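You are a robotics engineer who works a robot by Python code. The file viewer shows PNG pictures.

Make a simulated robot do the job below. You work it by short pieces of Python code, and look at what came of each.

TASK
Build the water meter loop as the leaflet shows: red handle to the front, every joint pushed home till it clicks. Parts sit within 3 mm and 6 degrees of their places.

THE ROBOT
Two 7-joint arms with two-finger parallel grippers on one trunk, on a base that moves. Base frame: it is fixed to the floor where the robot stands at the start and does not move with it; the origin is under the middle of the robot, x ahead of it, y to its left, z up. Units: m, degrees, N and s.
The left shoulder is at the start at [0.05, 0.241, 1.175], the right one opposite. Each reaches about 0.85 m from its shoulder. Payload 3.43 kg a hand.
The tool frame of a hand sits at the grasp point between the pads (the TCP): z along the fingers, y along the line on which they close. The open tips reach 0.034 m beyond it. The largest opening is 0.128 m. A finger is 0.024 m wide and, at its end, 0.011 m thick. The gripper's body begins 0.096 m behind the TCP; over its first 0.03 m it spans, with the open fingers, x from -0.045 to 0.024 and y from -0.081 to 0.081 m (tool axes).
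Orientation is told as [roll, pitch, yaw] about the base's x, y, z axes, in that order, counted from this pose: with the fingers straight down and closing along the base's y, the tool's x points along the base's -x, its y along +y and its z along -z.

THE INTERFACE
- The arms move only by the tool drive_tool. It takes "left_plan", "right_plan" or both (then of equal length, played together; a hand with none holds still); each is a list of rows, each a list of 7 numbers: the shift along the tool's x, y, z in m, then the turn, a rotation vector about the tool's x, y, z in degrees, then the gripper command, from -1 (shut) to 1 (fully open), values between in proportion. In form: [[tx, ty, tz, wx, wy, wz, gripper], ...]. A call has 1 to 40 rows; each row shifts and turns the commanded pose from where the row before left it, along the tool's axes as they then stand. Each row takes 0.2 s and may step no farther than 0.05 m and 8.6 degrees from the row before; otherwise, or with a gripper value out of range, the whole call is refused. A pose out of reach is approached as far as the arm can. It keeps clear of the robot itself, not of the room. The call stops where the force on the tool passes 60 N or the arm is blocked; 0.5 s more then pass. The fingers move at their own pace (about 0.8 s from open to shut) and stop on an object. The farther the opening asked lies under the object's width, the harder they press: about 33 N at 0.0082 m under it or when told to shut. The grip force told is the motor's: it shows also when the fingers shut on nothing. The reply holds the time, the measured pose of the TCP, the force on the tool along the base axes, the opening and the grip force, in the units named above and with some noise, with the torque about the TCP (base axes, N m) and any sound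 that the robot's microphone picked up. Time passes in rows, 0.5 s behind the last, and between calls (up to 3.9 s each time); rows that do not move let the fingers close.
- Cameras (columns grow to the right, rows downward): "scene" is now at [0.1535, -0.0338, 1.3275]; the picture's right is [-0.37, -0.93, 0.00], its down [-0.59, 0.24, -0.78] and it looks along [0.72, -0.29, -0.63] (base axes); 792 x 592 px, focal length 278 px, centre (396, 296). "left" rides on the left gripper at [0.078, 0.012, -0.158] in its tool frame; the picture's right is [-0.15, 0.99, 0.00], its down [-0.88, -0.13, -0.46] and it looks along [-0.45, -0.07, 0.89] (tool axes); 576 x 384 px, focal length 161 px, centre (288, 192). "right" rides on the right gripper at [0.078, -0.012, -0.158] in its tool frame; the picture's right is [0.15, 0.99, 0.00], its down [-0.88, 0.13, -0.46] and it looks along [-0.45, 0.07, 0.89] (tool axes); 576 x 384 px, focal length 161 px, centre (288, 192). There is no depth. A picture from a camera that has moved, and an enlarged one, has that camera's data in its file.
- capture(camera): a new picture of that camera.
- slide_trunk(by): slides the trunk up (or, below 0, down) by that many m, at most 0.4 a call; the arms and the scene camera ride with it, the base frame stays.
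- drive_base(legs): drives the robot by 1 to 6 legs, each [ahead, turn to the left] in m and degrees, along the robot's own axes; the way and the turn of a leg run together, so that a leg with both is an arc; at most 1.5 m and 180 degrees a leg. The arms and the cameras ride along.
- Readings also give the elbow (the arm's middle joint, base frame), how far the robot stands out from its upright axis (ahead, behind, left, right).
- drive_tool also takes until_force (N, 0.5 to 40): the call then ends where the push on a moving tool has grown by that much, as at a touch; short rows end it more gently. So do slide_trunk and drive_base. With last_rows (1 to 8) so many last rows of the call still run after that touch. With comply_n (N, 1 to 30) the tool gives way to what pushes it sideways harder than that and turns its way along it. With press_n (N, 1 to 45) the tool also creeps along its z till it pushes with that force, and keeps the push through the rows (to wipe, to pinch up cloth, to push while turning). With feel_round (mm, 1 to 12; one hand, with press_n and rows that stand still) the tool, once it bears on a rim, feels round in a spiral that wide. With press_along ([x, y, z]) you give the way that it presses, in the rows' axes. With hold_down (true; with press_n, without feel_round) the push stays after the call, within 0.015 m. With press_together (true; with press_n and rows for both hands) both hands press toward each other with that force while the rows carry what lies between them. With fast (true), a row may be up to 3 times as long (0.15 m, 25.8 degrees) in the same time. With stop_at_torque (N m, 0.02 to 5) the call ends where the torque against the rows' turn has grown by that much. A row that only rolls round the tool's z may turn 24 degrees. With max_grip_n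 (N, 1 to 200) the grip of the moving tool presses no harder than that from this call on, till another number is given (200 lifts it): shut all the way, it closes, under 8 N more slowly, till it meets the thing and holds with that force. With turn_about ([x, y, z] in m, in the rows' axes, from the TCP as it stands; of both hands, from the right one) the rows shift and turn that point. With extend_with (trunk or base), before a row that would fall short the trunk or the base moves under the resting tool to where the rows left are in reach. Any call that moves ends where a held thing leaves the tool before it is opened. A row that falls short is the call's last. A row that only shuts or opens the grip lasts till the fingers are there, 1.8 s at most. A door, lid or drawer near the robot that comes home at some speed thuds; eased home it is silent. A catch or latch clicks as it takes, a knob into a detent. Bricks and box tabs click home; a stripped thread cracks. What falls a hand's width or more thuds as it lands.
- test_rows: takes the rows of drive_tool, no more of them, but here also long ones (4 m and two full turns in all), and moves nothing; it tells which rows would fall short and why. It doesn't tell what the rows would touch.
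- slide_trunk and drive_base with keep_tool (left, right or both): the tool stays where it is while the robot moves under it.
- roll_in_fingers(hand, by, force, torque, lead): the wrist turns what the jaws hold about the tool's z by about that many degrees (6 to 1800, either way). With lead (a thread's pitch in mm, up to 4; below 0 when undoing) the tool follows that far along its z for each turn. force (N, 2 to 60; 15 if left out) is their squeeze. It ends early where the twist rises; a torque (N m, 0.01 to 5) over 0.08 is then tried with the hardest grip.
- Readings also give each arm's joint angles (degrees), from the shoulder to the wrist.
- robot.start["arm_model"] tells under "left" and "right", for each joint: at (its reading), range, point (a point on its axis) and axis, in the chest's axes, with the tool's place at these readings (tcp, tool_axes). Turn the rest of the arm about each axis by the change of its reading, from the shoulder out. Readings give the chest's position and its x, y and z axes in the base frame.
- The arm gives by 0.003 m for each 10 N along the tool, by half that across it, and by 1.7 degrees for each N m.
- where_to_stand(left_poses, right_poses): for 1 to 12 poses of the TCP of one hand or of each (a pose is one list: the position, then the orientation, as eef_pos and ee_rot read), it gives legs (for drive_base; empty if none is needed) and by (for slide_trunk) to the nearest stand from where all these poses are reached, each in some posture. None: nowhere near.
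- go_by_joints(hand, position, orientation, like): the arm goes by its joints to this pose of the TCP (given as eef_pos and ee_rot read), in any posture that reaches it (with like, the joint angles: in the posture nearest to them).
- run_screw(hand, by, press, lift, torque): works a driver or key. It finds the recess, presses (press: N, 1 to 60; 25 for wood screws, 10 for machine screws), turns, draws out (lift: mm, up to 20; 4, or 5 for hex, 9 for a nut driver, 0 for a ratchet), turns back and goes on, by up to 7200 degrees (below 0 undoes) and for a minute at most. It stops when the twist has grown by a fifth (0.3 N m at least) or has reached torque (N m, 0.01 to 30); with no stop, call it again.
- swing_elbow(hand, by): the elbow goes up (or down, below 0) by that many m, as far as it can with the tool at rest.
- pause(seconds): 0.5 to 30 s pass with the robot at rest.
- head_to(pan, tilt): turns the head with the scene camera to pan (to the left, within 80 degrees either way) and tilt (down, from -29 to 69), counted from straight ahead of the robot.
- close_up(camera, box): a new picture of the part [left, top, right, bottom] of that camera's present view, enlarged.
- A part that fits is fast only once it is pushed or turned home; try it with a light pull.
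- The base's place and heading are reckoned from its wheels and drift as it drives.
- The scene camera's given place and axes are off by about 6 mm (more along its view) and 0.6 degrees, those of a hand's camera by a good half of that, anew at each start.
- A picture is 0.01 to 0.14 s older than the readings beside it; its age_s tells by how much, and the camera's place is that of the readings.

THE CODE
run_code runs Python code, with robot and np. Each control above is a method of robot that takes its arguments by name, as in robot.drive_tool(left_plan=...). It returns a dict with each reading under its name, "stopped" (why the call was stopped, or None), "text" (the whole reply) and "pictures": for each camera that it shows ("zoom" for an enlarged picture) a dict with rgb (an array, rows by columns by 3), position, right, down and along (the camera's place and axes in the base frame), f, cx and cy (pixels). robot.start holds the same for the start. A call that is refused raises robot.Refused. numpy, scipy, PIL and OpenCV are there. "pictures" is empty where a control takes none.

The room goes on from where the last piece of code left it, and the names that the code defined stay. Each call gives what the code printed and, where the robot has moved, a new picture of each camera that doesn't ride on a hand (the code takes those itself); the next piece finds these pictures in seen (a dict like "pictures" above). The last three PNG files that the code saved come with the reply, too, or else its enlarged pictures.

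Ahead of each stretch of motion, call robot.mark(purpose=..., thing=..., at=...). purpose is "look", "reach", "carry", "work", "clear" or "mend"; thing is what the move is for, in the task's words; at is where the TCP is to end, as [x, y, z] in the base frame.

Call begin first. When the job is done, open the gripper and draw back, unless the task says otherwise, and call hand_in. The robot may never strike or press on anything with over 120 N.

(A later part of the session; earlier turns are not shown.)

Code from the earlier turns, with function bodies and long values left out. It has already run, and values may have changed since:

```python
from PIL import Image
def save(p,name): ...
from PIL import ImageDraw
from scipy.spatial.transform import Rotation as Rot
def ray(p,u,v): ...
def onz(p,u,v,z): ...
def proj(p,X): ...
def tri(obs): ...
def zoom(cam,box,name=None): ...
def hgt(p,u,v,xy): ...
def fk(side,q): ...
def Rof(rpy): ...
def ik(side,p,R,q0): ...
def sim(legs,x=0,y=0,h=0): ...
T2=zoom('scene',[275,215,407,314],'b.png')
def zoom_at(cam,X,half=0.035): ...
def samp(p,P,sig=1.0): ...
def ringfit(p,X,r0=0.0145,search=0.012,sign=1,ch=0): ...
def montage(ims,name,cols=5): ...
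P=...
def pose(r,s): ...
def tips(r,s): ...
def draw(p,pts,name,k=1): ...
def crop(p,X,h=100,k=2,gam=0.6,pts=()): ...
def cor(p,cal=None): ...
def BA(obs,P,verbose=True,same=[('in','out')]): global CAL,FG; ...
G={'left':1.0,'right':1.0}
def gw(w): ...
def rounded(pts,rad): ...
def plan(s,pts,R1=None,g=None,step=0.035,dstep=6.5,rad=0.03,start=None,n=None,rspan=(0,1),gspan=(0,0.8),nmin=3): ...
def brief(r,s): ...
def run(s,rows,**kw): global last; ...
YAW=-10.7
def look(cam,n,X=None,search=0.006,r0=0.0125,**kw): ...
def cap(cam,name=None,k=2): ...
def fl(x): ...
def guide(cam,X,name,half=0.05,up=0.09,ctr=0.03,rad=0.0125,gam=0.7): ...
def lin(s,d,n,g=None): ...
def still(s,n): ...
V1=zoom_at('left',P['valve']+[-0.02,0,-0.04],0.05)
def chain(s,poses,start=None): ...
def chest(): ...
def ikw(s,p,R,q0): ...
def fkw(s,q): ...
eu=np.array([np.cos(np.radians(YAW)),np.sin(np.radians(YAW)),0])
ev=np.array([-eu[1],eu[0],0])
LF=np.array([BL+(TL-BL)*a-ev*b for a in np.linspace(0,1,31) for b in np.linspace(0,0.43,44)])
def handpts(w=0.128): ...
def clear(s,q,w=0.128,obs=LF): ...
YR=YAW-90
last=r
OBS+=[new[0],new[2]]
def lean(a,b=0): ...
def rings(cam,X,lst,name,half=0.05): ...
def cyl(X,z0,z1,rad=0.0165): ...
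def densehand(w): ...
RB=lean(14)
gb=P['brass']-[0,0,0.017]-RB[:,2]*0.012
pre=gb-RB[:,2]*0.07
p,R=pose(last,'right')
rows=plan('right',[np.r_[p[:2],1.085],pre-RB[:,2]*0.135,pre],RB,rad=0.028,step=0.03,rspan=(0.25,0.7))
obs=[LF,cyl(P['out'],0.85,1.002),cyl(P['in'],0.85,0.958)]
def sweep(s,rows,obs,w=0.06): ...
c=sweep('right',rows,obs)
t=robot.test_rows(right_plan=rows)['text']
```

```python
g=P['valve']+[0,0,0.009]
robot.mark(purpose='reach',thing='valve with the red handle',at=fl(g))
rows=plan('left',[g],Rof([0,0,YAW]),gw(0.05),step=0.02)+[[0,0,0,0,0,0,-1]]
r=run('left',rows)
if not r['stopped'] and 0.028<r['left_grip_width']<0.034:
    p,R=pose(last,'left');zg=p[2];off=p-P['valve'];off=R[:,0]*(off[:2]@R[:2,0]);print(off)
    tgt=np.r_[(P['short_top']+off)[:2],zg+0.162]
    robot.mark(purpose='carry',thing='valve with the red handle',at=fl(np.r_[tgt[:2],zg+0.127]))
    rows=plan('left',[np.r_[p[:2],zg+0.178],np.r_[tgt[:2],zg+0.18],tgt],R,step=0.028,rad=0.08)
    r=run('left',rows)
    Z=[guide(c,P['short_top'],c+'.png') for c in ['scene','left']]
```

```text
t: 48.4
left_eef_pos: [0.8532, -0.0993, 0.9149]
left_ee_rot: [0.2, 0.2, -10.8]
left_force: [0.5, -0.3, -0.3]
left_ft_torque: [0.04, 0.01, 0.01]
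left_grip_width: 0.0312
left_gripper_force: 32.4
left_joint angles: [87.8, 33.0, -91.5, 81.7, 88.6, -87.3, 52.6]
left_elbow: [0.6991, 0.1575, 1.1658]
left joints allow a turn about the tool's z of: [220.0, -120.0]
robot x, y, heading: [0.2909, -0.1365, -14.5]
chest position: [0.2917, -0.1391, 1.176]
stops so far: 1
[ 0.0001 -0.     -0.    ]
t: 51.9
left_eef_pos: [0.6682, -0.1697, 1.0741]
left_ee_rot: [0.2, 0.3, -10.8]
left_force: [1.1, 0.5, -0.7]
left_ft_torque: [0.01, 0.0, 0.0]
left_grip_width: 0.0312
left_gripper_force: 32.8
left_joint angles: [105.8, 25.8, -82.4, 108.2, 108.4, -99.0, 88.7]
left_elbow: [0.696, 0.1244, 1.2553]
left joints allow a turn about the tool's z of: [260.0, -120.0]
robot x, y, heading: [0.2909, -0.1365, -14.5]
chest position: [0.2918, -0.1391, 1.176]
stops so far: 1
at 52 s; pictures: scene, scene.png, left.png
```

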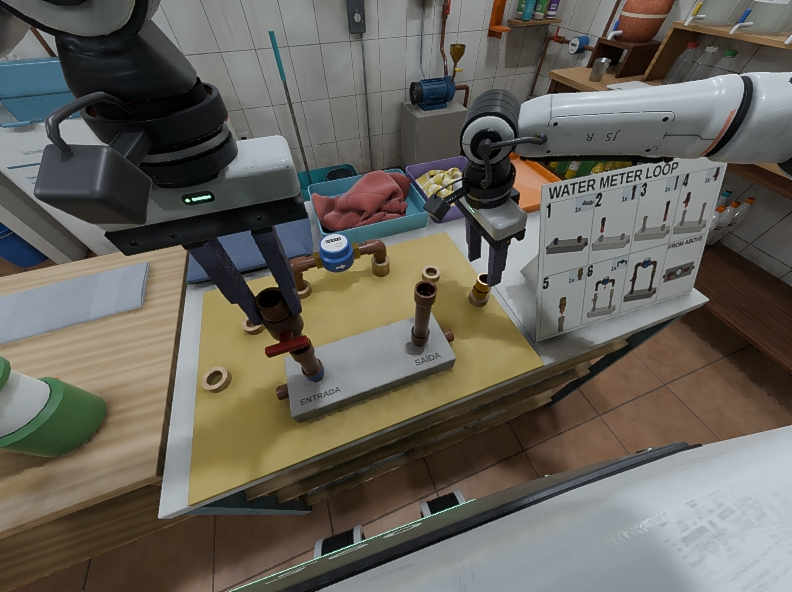

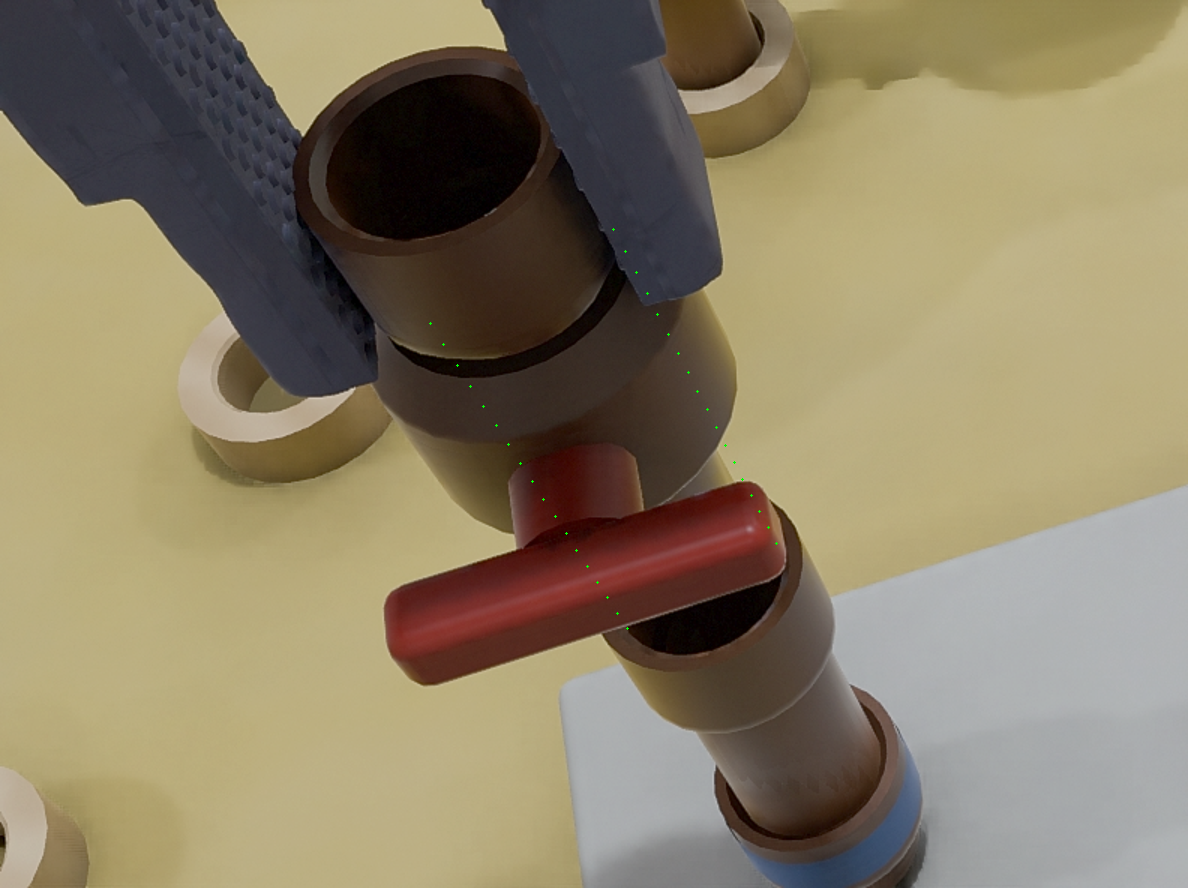

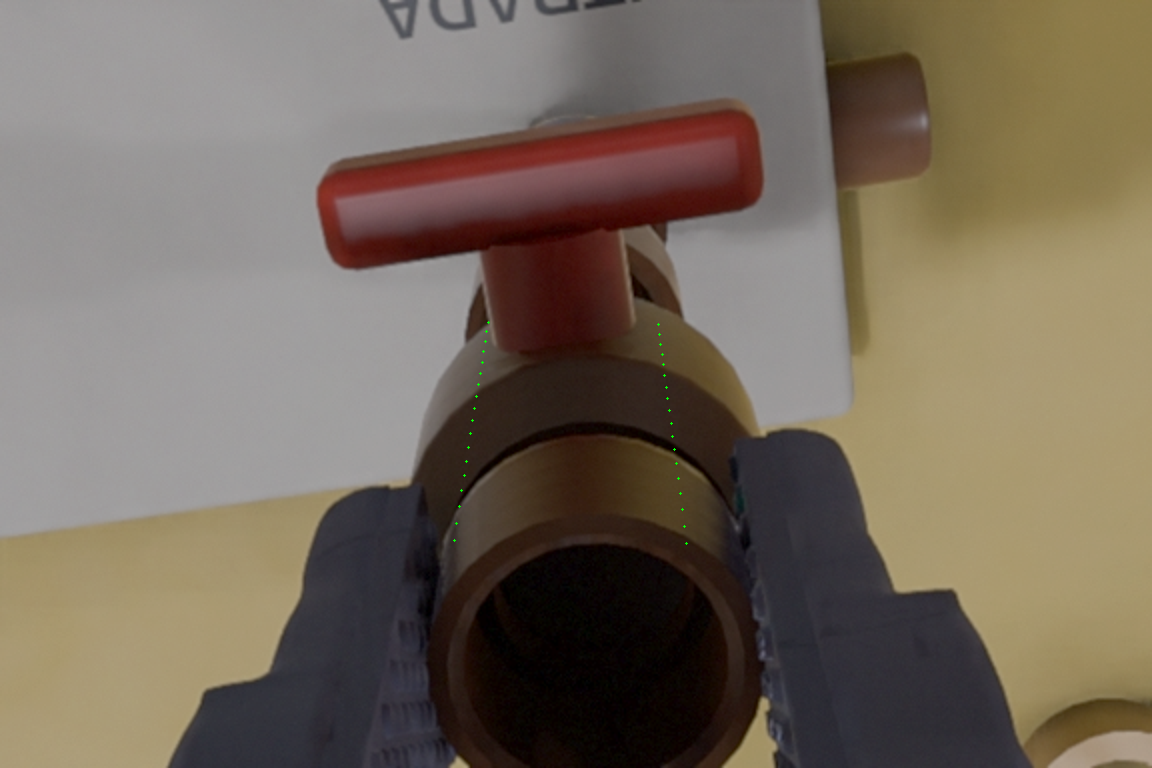

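```python
q=cor(Z[1]);zh=0.86+(1.0741-zg)
A=onz(q,362/2,268/2,zh);B=onz(q,740/2,208/2,zh);d=B-A;hy=np.degrees(np.arctan2(-d[0],d[1]));print('handle yaw',hy,'back edge to axis',(np.array(last['left_eef_pos'])-(A+B)/2)@eu)
q=cor(V1);A=onz(q,220,160.5,0.86);B=onz(q,375,142.75,0.86);print('before',(P['valve']-(A+B)/2)@eu)
if abs(hy-YAW)<2:
    robot.mark(purpose='work',thing='valve with the red handle',at=fl(np.r_[tgt[:2],zg+0.127]))
    rows=lin('left',[-0.0007,-0.002,-0.006],2)+lin('left',[0,0,-0.033],8)
    r=run('left',rows,until_force=12);print(r['left_eef_pos'][2]-zg)
    Z=[guide(c,P['short_top'],c+'.png') for c in ['scene']]
```

```text
handle yaw -10.193849344176796 back edge to axis 0.029838711570554014
before 0.031322334419812914
t: 54.6
left_eef_pos: [0.6666, -0.1732, 1.0443]
left_ee_rot: [0.7, 0.1, -10.8]
left_force: [0.6, 3.0, -2.1]
left_ft_torque: [0.1, 0.03, -0.04]
left_grip_width: 0.0312
left_gripper_force: 32.8
left_joint angles: [102.9, 25.2, -84.6, 109.9, 104.9, -96.9, 89.8]
left_elbow: [0.6987, 0.122, 1.2427]
left joints allow a turn about the tool's z of: [260.0, -120.0]
robot x, y, heading: [0.2909, -0.1365, -14.5]
chest position: [0.2919, -0.1389, 1.1759]
stops so far: 1
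stopped in row 10 (left hand): the force on the tool changed by as much as was asked; the commanded pose now lies on the row's line, as far along as the tool got
0.12939999999999996
at 55 s; pictures: scene, scene.png
```

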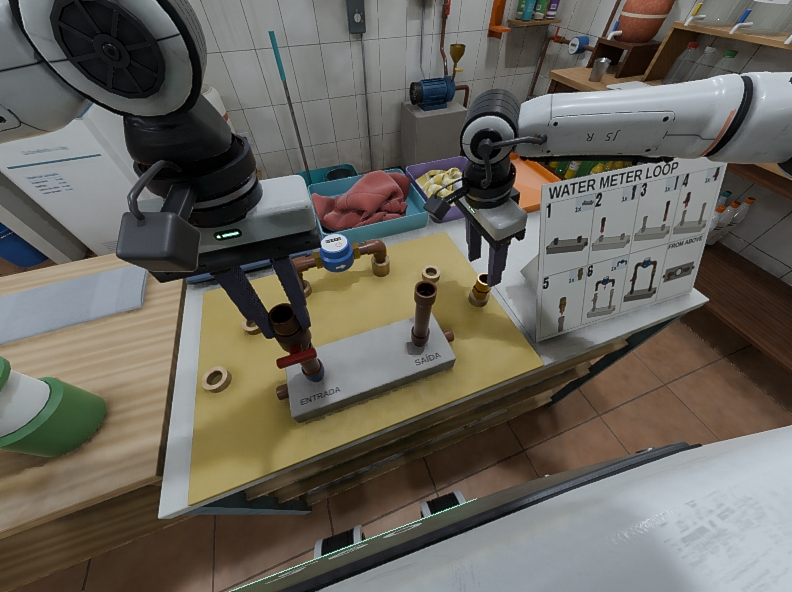

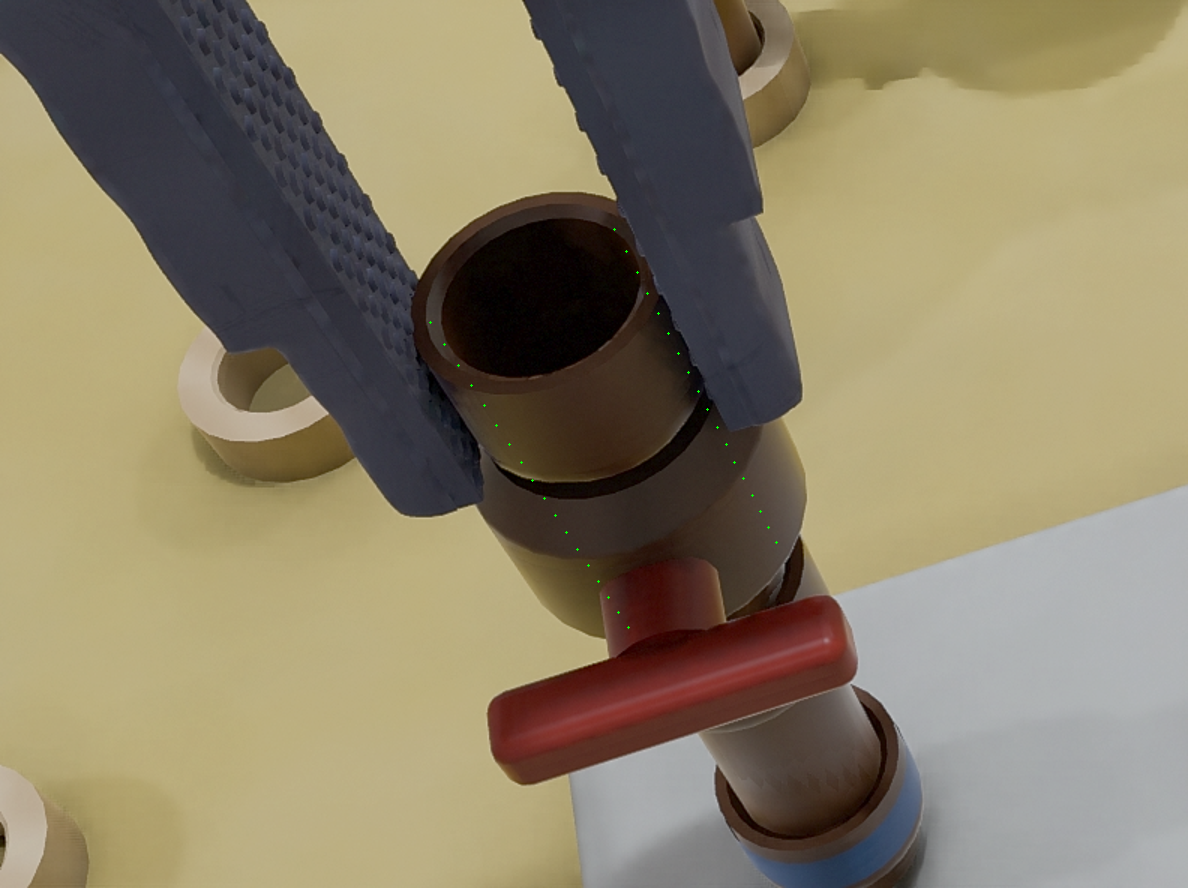

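```python
r=run('left',lin('left',[0.0002,0.0008,-0.009],4),until_force=25);print(r['left_eef_pos'][2]-zg)
```

```text
t: 55.7
left_eef_pos: [0.6668, -0.1722, 1.04]
left_ee_rot: [0.6, -0.2, -10.9]
left_force: [0.9, 2.6, 11.0]
left_ft_torque: [0.36, 0.05, -0.02]
left_grip_width: 0.0312
left_gripper_force: 32.9
left_joint angles: [102.5, 25.4, -84.8, 110.5, 104.1, -96.4, 90.0]
left_elbow: [0.7024, 0.1172, 1.2412]
left joints allow a turn about the tool's z of: [260.0, -120.0]
robot x, y, heading: [0.2909, -0.1365, -14.5]
chest position: [0.2912, -0.1386, 1.1761]
heard: snap
stops so far: 1
0.1251
at 56 s; pictures: scene
```

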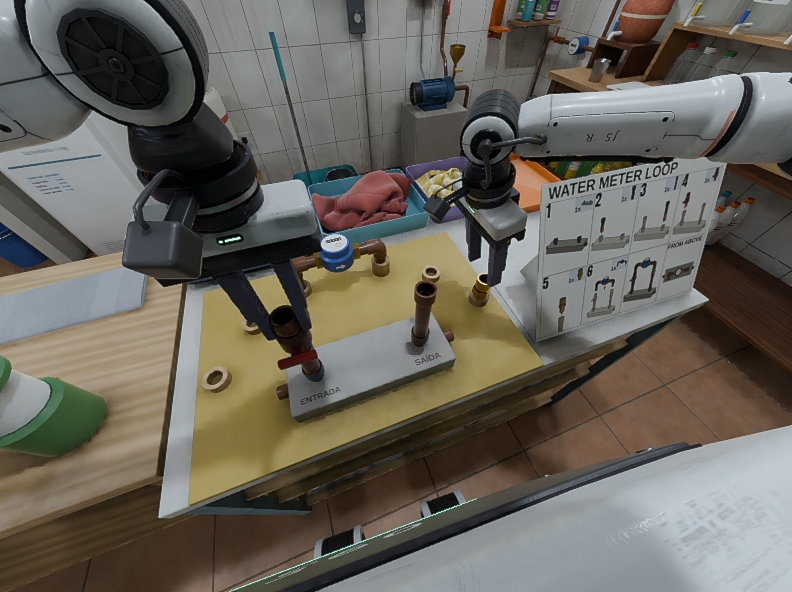

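```python
z0=last['left_eef_pos'][2]
r=run('left',lin('left',[0,0.0003,0.0058],2)+still('left',3))
if r['left_mean force'][2]<-2 and r['left_eef_pos'][2]-z0<0.001:
    p,R=pose(last,'left');park=np.array([0.62,0.05,1.12])
    robot.mark(purpose='clear',thing='valve with the red handle',at=fl(park))
    G['left']=gw(0.065)
    rows=still('left',1)+plan('left',[np.r_[p[:2],1.11],park],R,rad=0.03,step=0.035)
    r=run('left',rows)
    P['valve_top']=np.r_[P['short_top'][:2],1.031]
    new=[look('scene','valve_top',r0=0.012),look('left','valve_top',r0=0.012),look('scene','long_top',r0=0.012),look('left','long_top',r0=0.012)]
    montage([f['vis'] for f in new],'a.png');L0=cap('left','b.png')
```

```text
t: 56.7
left_eef_pos: [0.6669, -0.1717, 1.04]
left_ee_rot: [0.4, -0.2, -10.9]
left_force: [0.9, 0.6, 0.1]
left_mean force: [0.33, 0.48, -0.01]
left_ft_torque: [0.2, -0.04, 0.01]
left_grip_width: 0.0312
left_gripper_force: 32.6
left_joint angles: [102.5, 25.7, -84.7, 110.8, 104.1, -96.3, 90.1]
left_elbow: [0.7014, 0.1233, 1.2396]
left joints allow a turn about the tool's z of: [260.0, -120.0]
robot x, y, heading: [0.2909, -0.1365, -14.5]
chest position: [0.2917, -0.139, 1.176]
stops so far: 1
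at 57 s; pictures: scene
```

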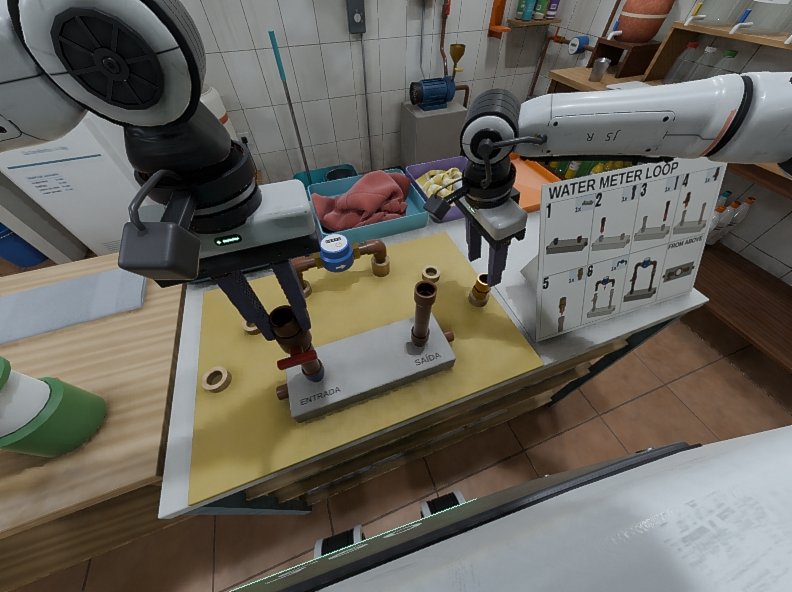

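```python
r=run('left',lin('left',[0,0,0.0025],1)+still('left',3))
if r['left_mean force'][2]<-2 and r['left_eef_pos'][2]-z0<0.001:
    p,R=pose(last,'left');park=np.array([0.62,0.05,1.12])
    robot.mark(purpose='clear',thing='valve with the red handle',at=fl(park))
    G['left']=gw(0.065)
    rows=still('left',1)+plan('left',[np.r_[p[:2],1.11],park],R,rad=0.03,step=0.035)
    r=run('left',rows)
    P['valve_top']=np.r_[P['short_top'][:2],1.031]
    new=[look('scene','valve_top',r0=0.012),look('left','valve_top',r0=0.012),look('scene','long_top',r0=0.012),look('left','long_top',r0=0.012)]
    montage([f['vis'] for f in new],'a.png');L0=cap('left','b.png')
```

```text
t: 57.6
left_eef_pos: [0.6669, -0.1719, 1.0401]
left_ee_rot: [0.4, -0.3, -10.8]
left_force: [2.1, 1.8, -9.0]
left_mean force: [0.58, 1.0, -7.63]
left_ft_torque: [0.18, -0.08, -0.01]
left_grip_width: 0.0312
left_gripper_force: 32.8
left_joint angles: [102.5, 25.6, -84.7, 110.8, 104.1, -96.3, 90.2]
left_elbow: [0.7034, 0.1223, 1.2419]
left joints allow a turn about the tool's z of: [260.0, -120.0]
robot x, y, heading: [0.2909, -0.1365, -14.5]
chest position: [0.2922, -0.139, 1.1759]
stops so far: 1
t: 61.3
left_eef_pos: [0.6192, 0.0496, 1.1237]
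left_ee_rot: [-0.3, -0.1, -10.8]
left_force: [0.6, 0.6, 0.0]
left_ft_torque: [0.02, -0.02, 0.01]
left_grip_width: 0.0654
left_gripper_force: 0.0
left_joint angles: [113.9, 68.3, -72.1, 131.9, 125.5, -111.9, 76.1]
left_elbow: [0.5864, 0.3236, 1.2368]
left joints allow a turn about the tool's z of: [250.0, -100.0]
robot x, y, heading: [0.2909, -0.1365, -14.5]
chest position: [0.2916, -0.1389, 1.176]
stops so far: 1
scene valve_top [ 0.6674 -0.1714  1.031 ] 0.0127 0.0
left valve_top [ 0.6662 -0.1701  1.031 ] 0.01239 0.05
scene long_top [ 0.6329 -0.3591  1.001 ] 0.01263 0.05
left long_top [ 0.6319 -0.3557  1.001 ] 0.01221 0.15
at 61 s; pictures: scene, a.png, b.png
```

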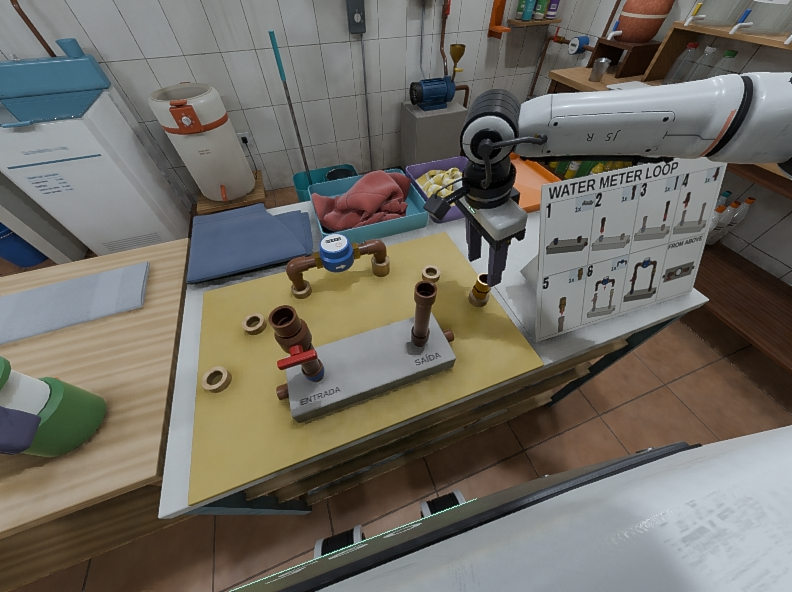

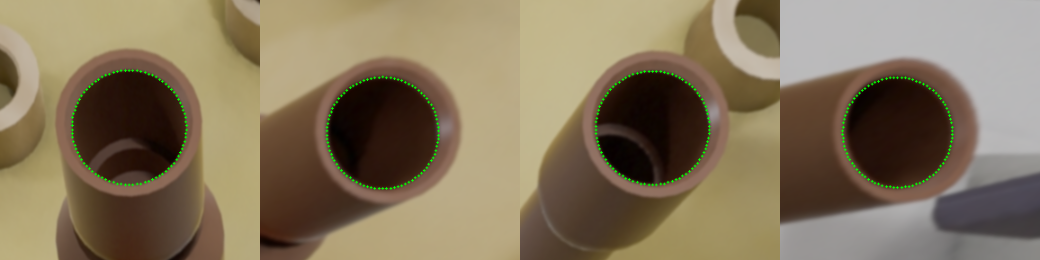

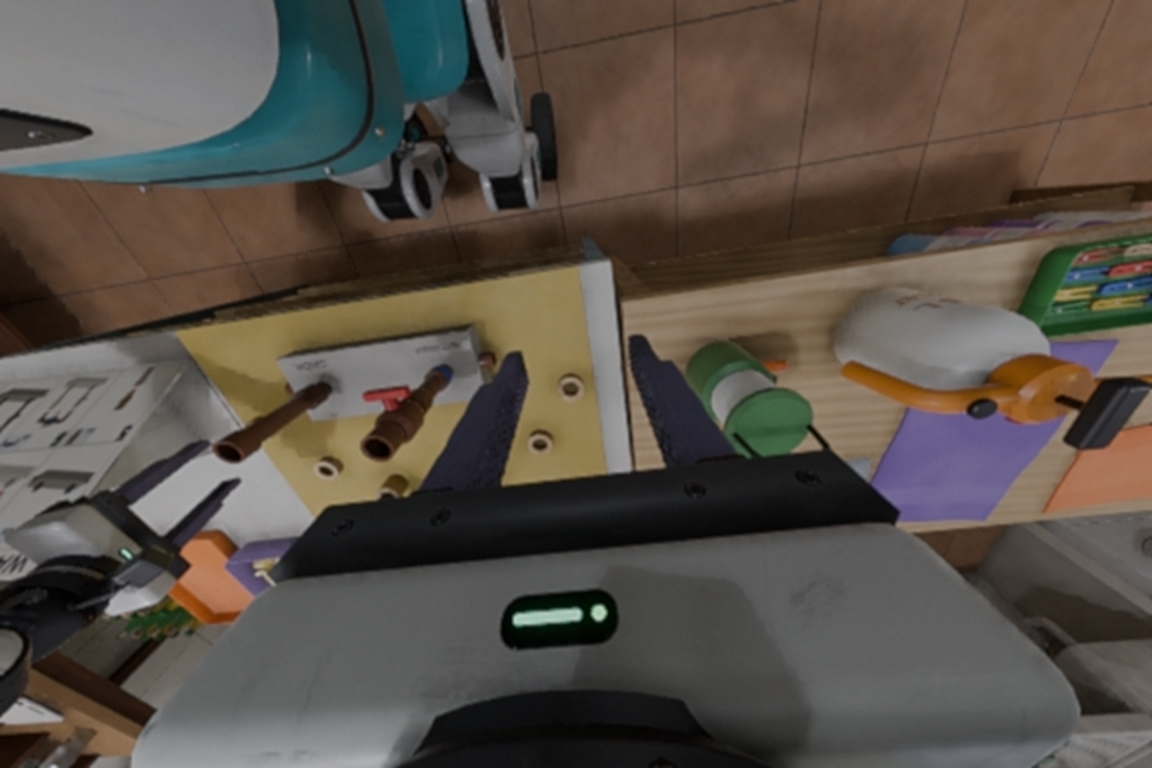

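```python
OBS+=new;P['long_top'][:2]=[0.6327,-0.3588]
bx=np.array([0.6695,-0.5442,0.8793]);gb=bx-[0,0,0.016]-RB[:,2]*0.012
rows=plan('right',[gb],RB,gw(0.05),step=0.02)
c=sweep('right',rows,obs);print(c.round(3))
if c[:,3:].min()>0.02:
    robot.mark(purpose='reach',thing='brass piece',at=fl(gb))
    r=run('right',rows+[[0,0,0,0,0,0,-1]])
    if not r['stopped'] and 0.028<r['right_grip_width']<0.036:
        p,R=pose(last,'right');zg=p[2];off=ev*((p-bx)@ev);print(off)
        tgt=np.r_[(P['long_top']+off)[:2],zg+0.207]
        rows=plan('right',[np.r_[p[:2],zg+0.06],np.r_[(p+ev*0.03)[:2],zg+0.224],np.r_[tgt[:2],zg+0.225],tgt],R,step=0.028,rad=0.06)
        t=robot.test_rows(right_plan=rows)['text'];print(t)
        if 'every row' in t:
            robot.mark(purpose='carry',thing='brass piece',at=fl(np.r_[tgt[:2],zg+0.171]))
            r=run('right',rows)
            Z=[guide(c,P['long_top'],c+'.png',ctr=0.02) for c in ['scene','left','right']]
```

```text
[[ 0.672 -0.526  0.938  0.062  0.05   0.213]
 [ 0.672 -0.529  0.927  0.061  0.04   0.211]
 [ 0.671 -0.533  0.91   0.056  0.029  0.209]
 [ 0.671 -0.537  0.892  0.051  0.025  0.208]
 [ 0.67  -0.54   0.881  0.048  0.027  0.209]
 [ 0.67  -0.541  0.875  0.046  0.026  0.209]]
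t: 63.7
right_eef_pos: [0.6701, -0.5411, 0.8723]
right_ee_rot: [0.1, -14.1, -100.4]
right_force: [0.0, 0.0, 0.6]
right_ft_torque: [-0.02, -0.02, -0.03]
right_grip_width: 0.0371
right_gripper_force: 33.1
right_joint angles: [94.5, 46.8, -109.6, 100.7, -99.2, 84.2, -39.0]
right_elbow: [0.4451, -0.648, 1.187]
right joints allow a turn about the tool's z of: [210.0, -130.0]
robot x, y, heading: [0.2909, -0.1365, -14.5]
chest position: [0.2917, -0.1391, 1.176]
stops so far: 1
at 64 s; pictures: scene
```

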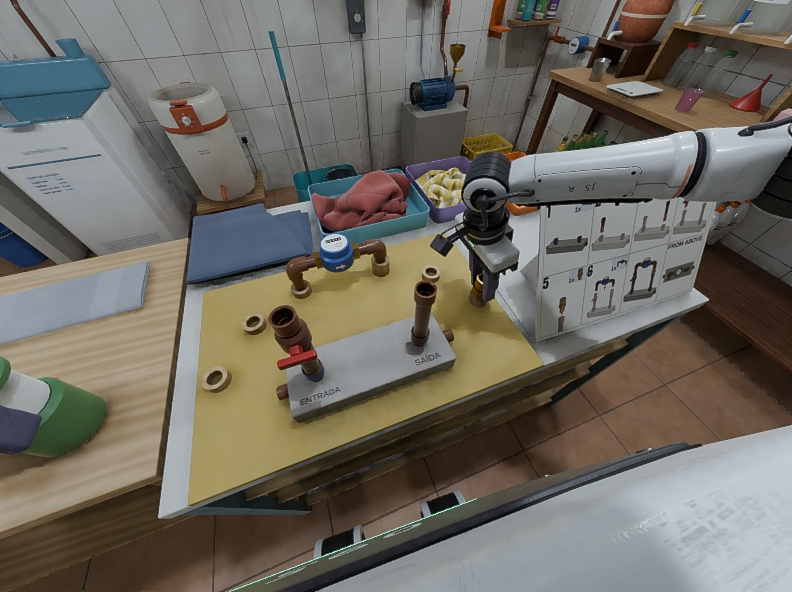

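```python
Z=[guide(c,bx-[0,0,0.06],c+'.png',ctr=0.035,up=0.065,rad=0.0162) for c in ['scene','right']]
```

```text
at 64 s; pictures: scene.png, right.png
```

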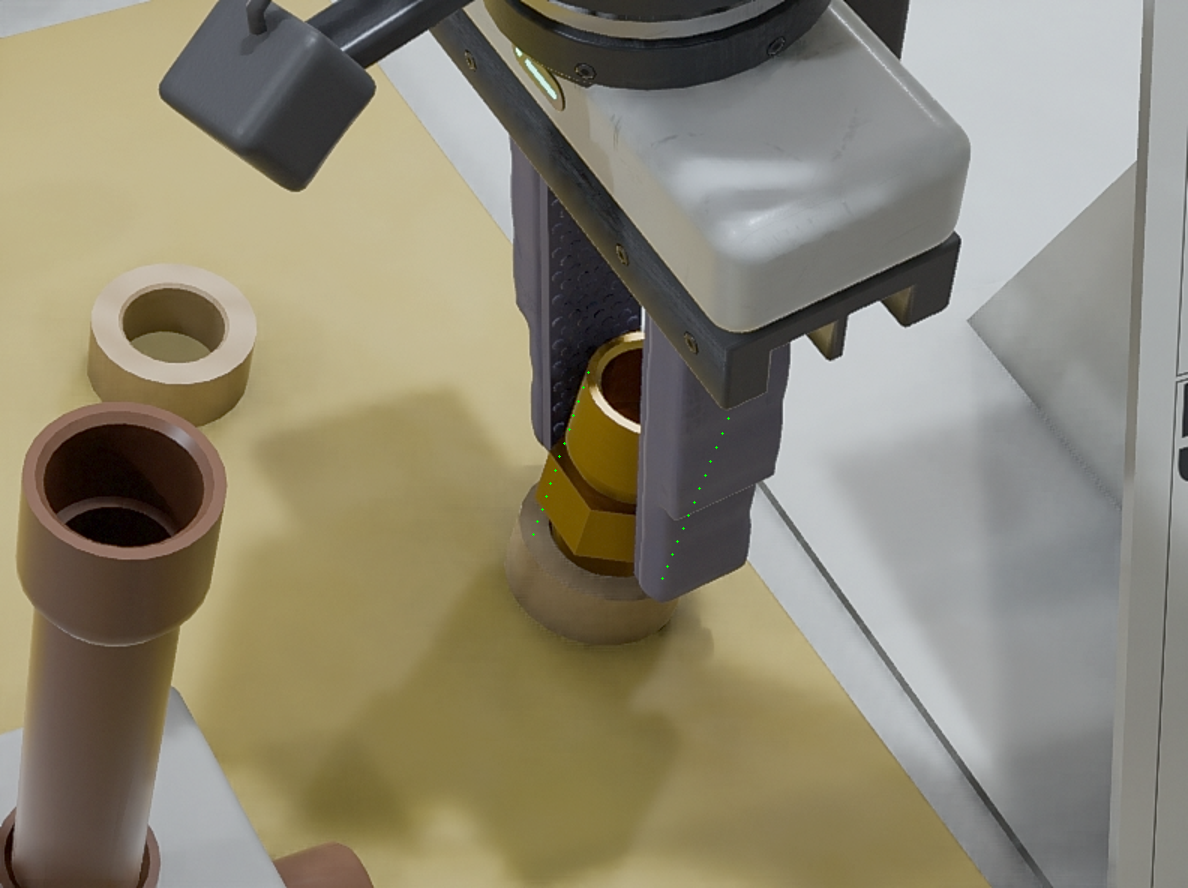

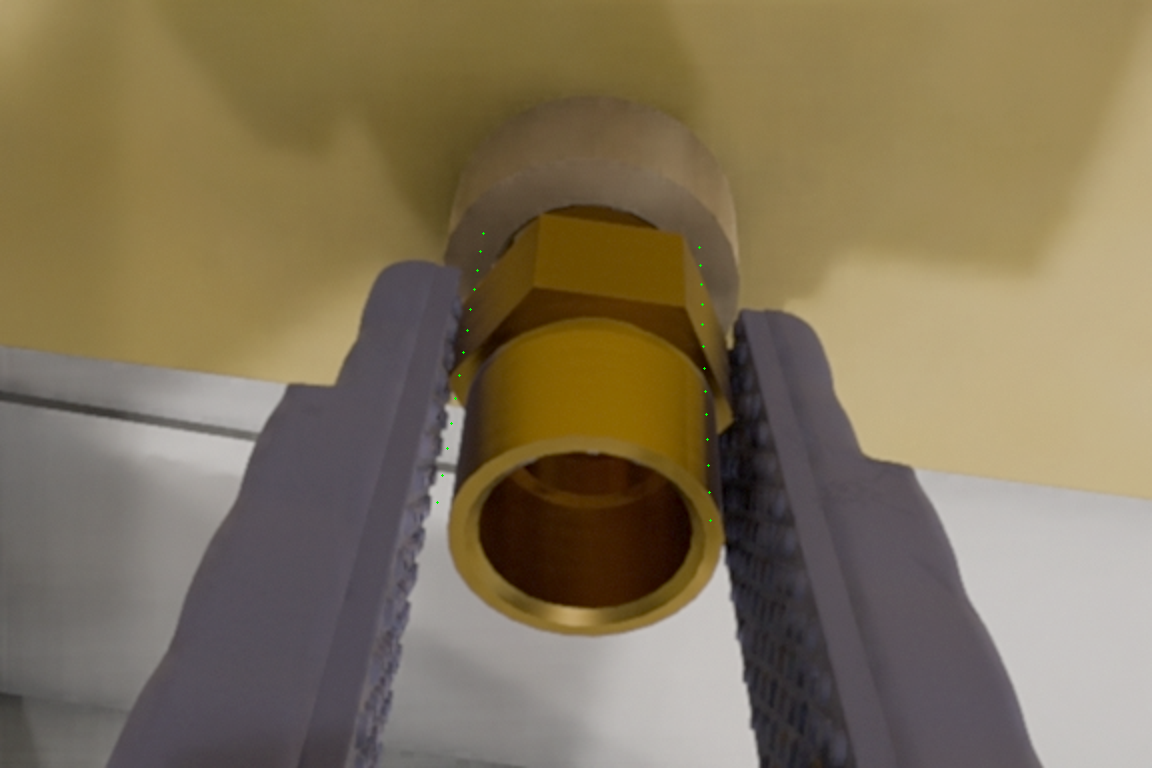

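```python
p,R=pose(last,'right');zg=p[2];off=ev*((p-bx)@ev);print(off)
tgt=np.r_[(P['long_top']+off)[:2],zg+0.207]
rows=plan('right',[np.r_[p[:2],zg+0.06],np.r_[(p+ev*0.03)[:2],zg+0.224],np.r_[tgt[:2],zg+0.225],tgt],R,step=0.028,rad=0.06)
t=robot.test_rows(right_plan=rows)['text'];print(t)
if 'every row' in t:
    robot.mark(purpose='carry',thing='brass piece',at=fl(np.r_[tgt[:2],zg+0.171]))
    r=run('right',rows)
    Z=[guide(c,P['long_top'],c+'.png',ctr=0.02) for c in ['scene','left','right']]
```

```text
[0.0006 0.0031 0.    ]
every row is in reach
t: 67.4
right_eef_pos: [0.6339, -0.3556, 1.0832]
right_ee_rot: [0.0, -14.1, -100.4]
right_force: [-1.1, 0.0, -2.5]
right_ft_torque: [-0.02, 0.0, 0.0]
right_grip_width: 0.0371
right_gripper_force: 32.7
right_joint angles: [122.2, 24.8, -101.6, 106.2, -65.4, 98.4, -17.2]
right_elbow: [0.489, -0.5565, 1.3279]
right joints allow a turn about the tool's z of: [220.0, -160.0]
robot x, y, heading: [0.2909, -0.1365, -14.5]
chest position: [0.2917, -0.1391, 1.1765]
stops so far: 1
at 67 s; pictures: scene, scene.png, left.png, right.png
```

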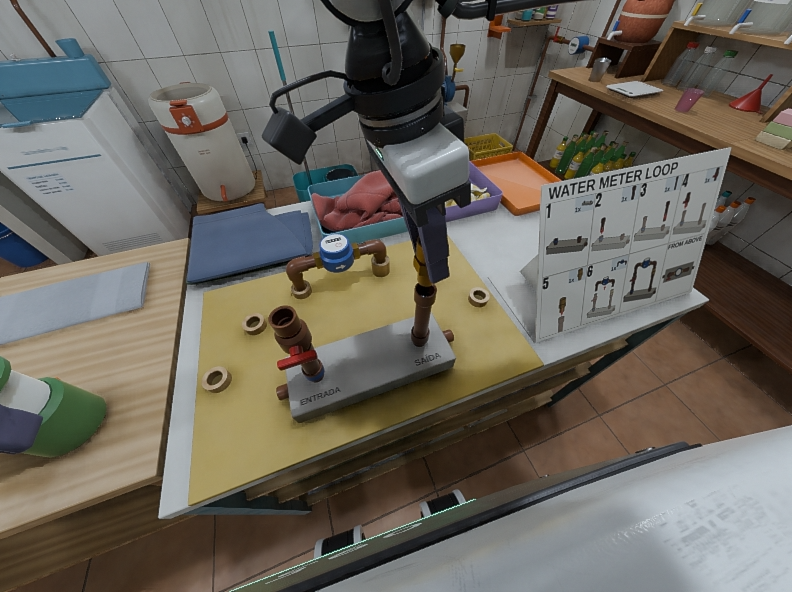

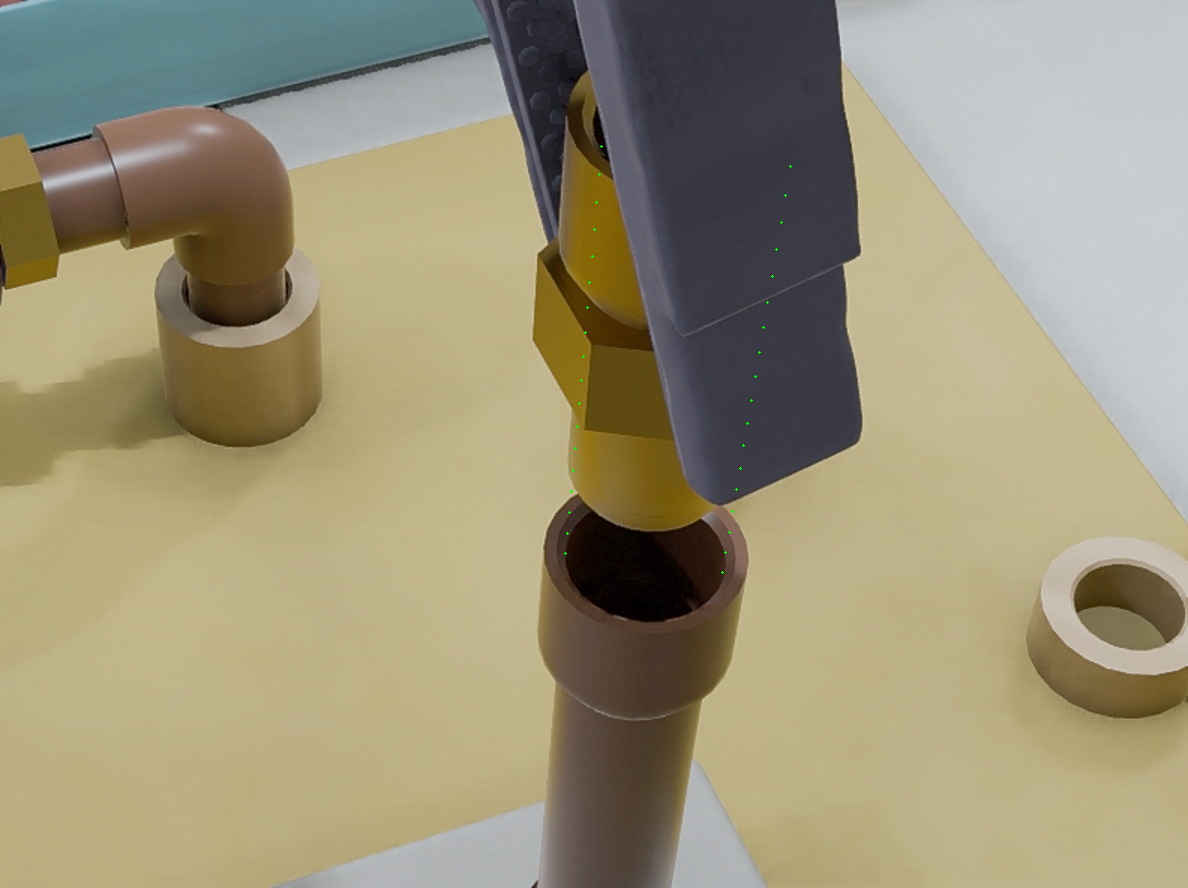

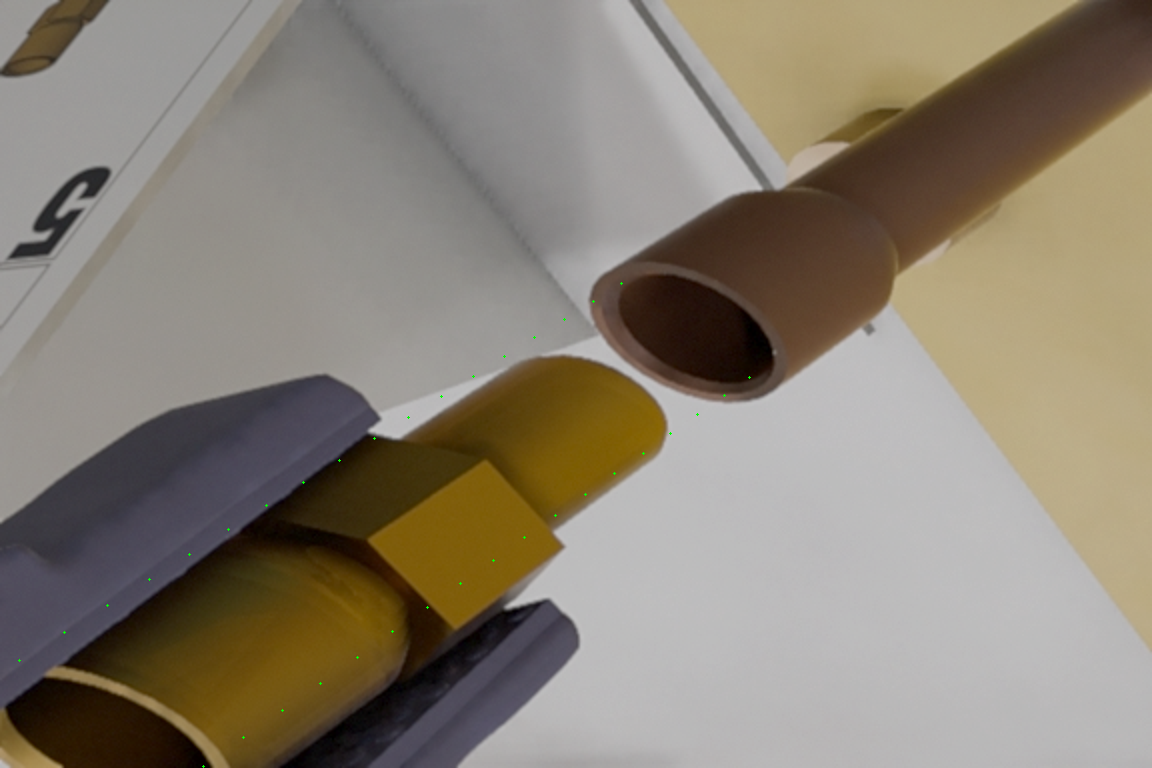

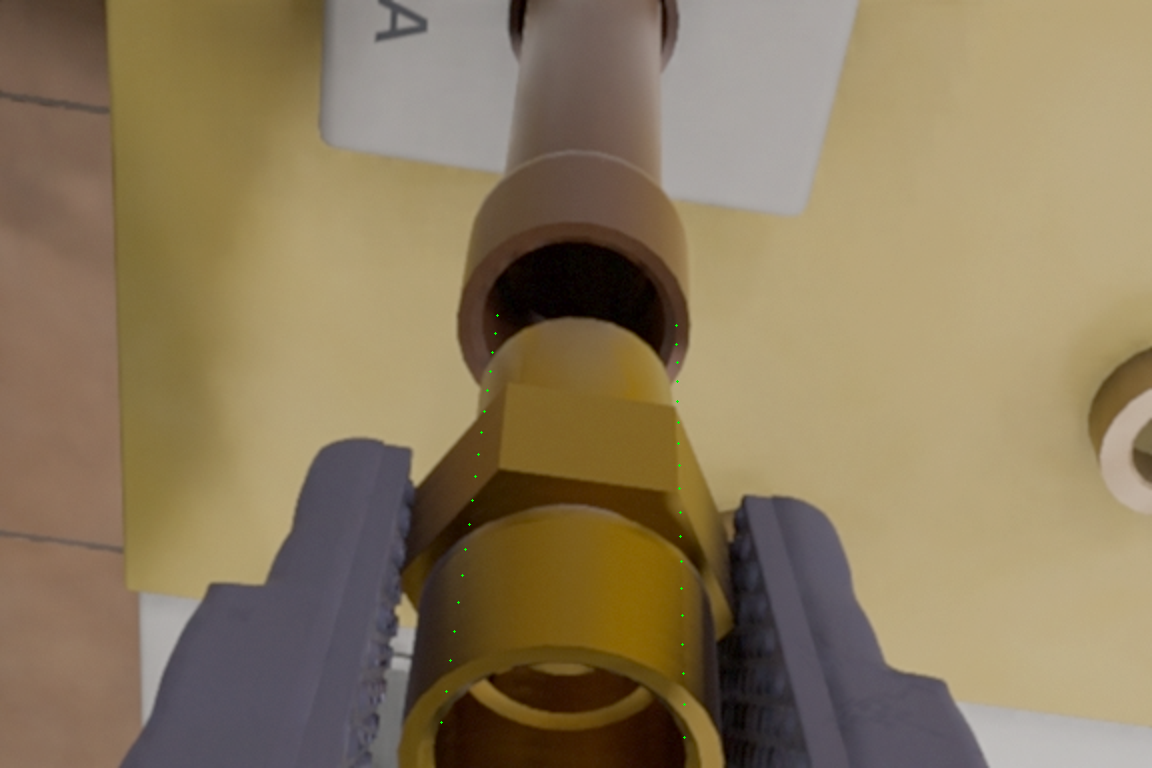

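```python
robot.mark(purpose='work',thing='brass piece',at=fl(np.r_[tgt[:2],zg+0.171]))
rows=lin('right',[-0.0008,-0.0002,-0.01],2)+lin('right',[0,0,-0.0355],8)
r=run('right',rows,until_force=25);print(r['right_eef_pos'][2]-zg)
Z=[guide(c,P['long_top'],c+'.png',ctr=0.02) for c in ['scene','left']]
```

```text
t: 69.7
right_eef_pos: [0.6333, -0.3549, 1.0441]
right_ee_rot: [0.2, -14.5, -100.5]
right_force: [-2.6, -3.3, 18.5]
right_ft_torque: [-0.2, 0.1, -0.01]
right_grip_width: 0.0371
right_gripper_force: 32.7
right_joint angles: [118.5, 24.6, -103.9, 109.0, -69.7, 94.9, -14.8]
right_elbow: [0.5013, -0.5588, 1.3116]
right joints allow a turn about the tool's z of: [210.0, -160.0]
robot x, y, heading: [0.2908, -0.1365, -14.5]
chest position: [0.2909, -0.1393, 1.1773]
heard: snap
stops so far: 1
0.17180000000000006
at 70 s; pictures: scene, scene.png, left.png
```

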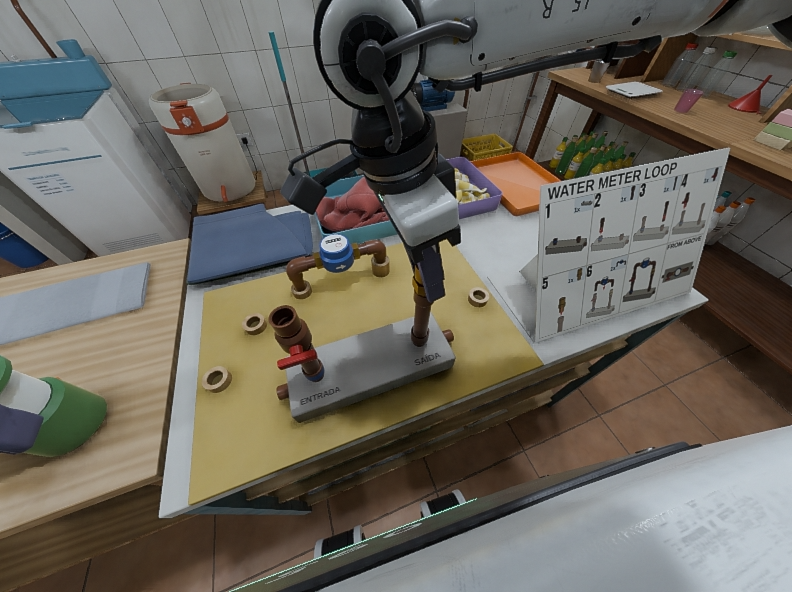

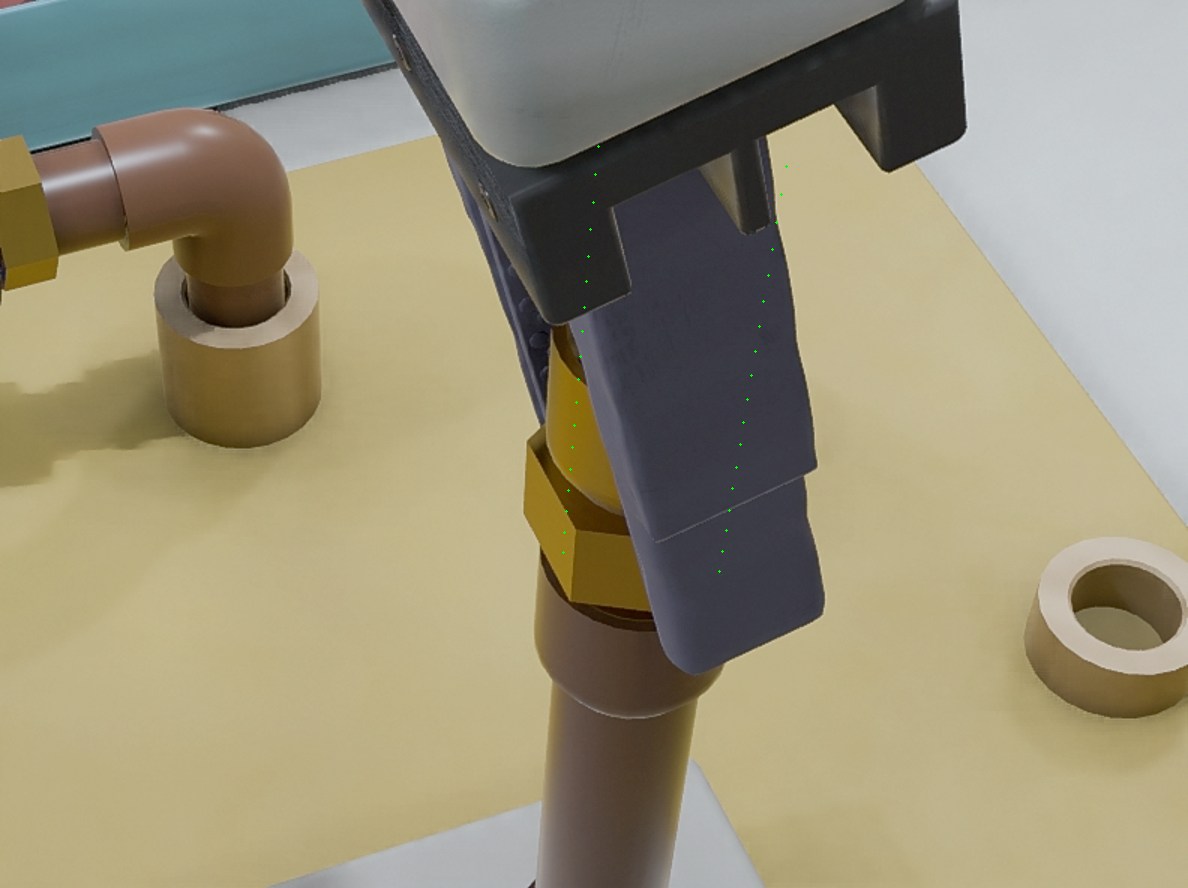

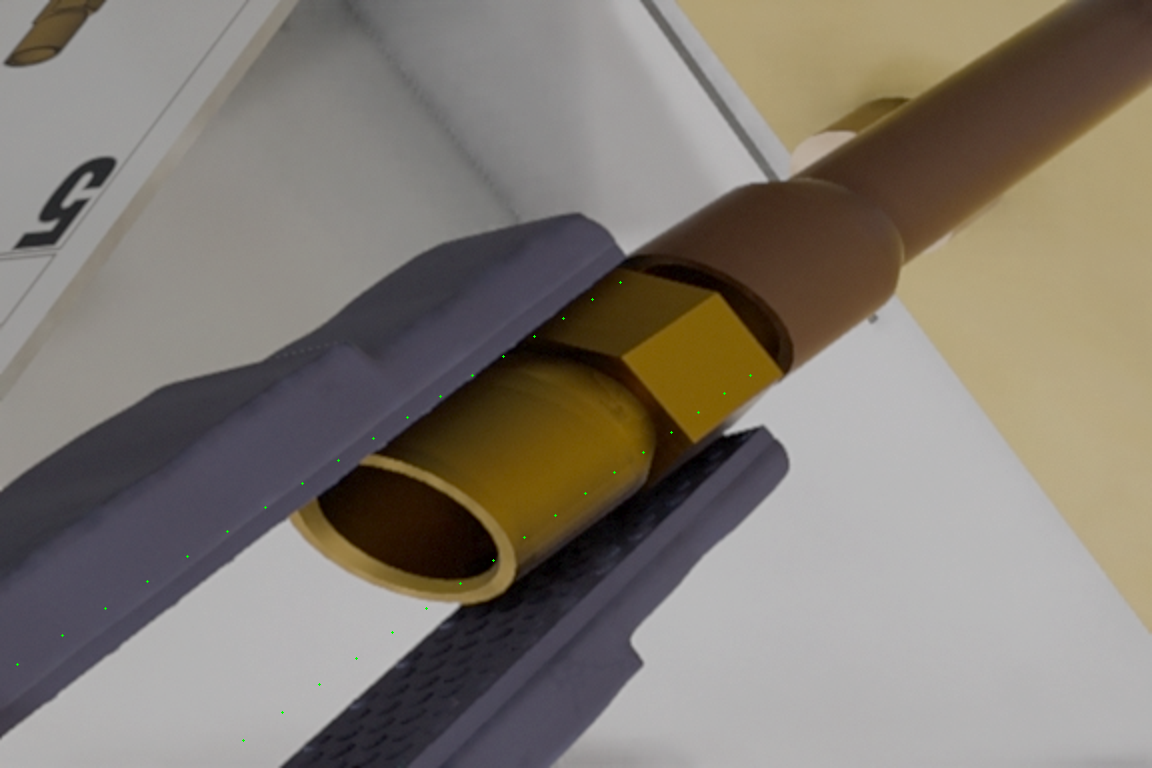

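```python
z0=last['right_eef_pos'][2]
r=run('right',lin('right',[-0.0003,-0.0004,0.009],2)+still('right',3))
M,e=tri([(cor(T2),353,163)]+[(cor(V1),*proj(cor(V1),P['meter']))]);print(M,e)
P['meter']=M
rings('scene',M,[(0,0.025),(-0.022,0.032),(-0.058,0.032)],'a.png',half=0.09)
Rv=Rof([0,0,YR]);p,R=pose(last,'right')
gm=np.r_[M[:2],0.90];mid=(P['valve_top']+P['long_top'])/2
rows=chain('right',[(p+[0,0,0.08],R),(np.r_[M[:2],1.05],Rv),(gm,Rv),(np.r_[M[:2],0.95],Rv),(np.r_[(M[:2]+mid[:2])/2,1.15],Rv),(np.r_[mid[:2],1.15],Rv),(np.r_[mid[:2],1.09],Rv)])
print(robot.test_rows(right_plan=rows)['text'])
q,e=ikw('right',gm,Rv,[95,10,-100,40,-80,90,-50]);print(q.round(),e)
```

```text
t: 70.8
right_eef_pos: [0.633, -0.3557, 1.0438]
right_ee_rot: [0.0, -14.0, -100.3]
right_force: [1.0, 1.1, -5.3]
right_mean force: [-0.34, 0.75, -4.85]
right_ft_torque: [0.02, 0.01, -0.02]
right_grip_width: 0.0371
right_gripper_force: 33.1
right_joint angles: [118.5, 25.1, -103.6, 109.2, -69.5, 94.8, -15.0]
right_elbow: [0.4975, -0.561, 1.311]
right joints allow a turn about the tool's z of: [210.0, -160.0]
robot x, y, heading: [0.2909, -0.1365, -14.5]
chest position: [0.2922, -0.1392, 1.1775]
stops so far: 1
[ 0.8721 -0.3058  0.9317] [0.001, 0.001]
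every row is in reach
[  89.   -8. -101.   30.  -82.   84.  -56.] 6.424404738109056e-05
at 71 s; pictures: scene, a.png
```

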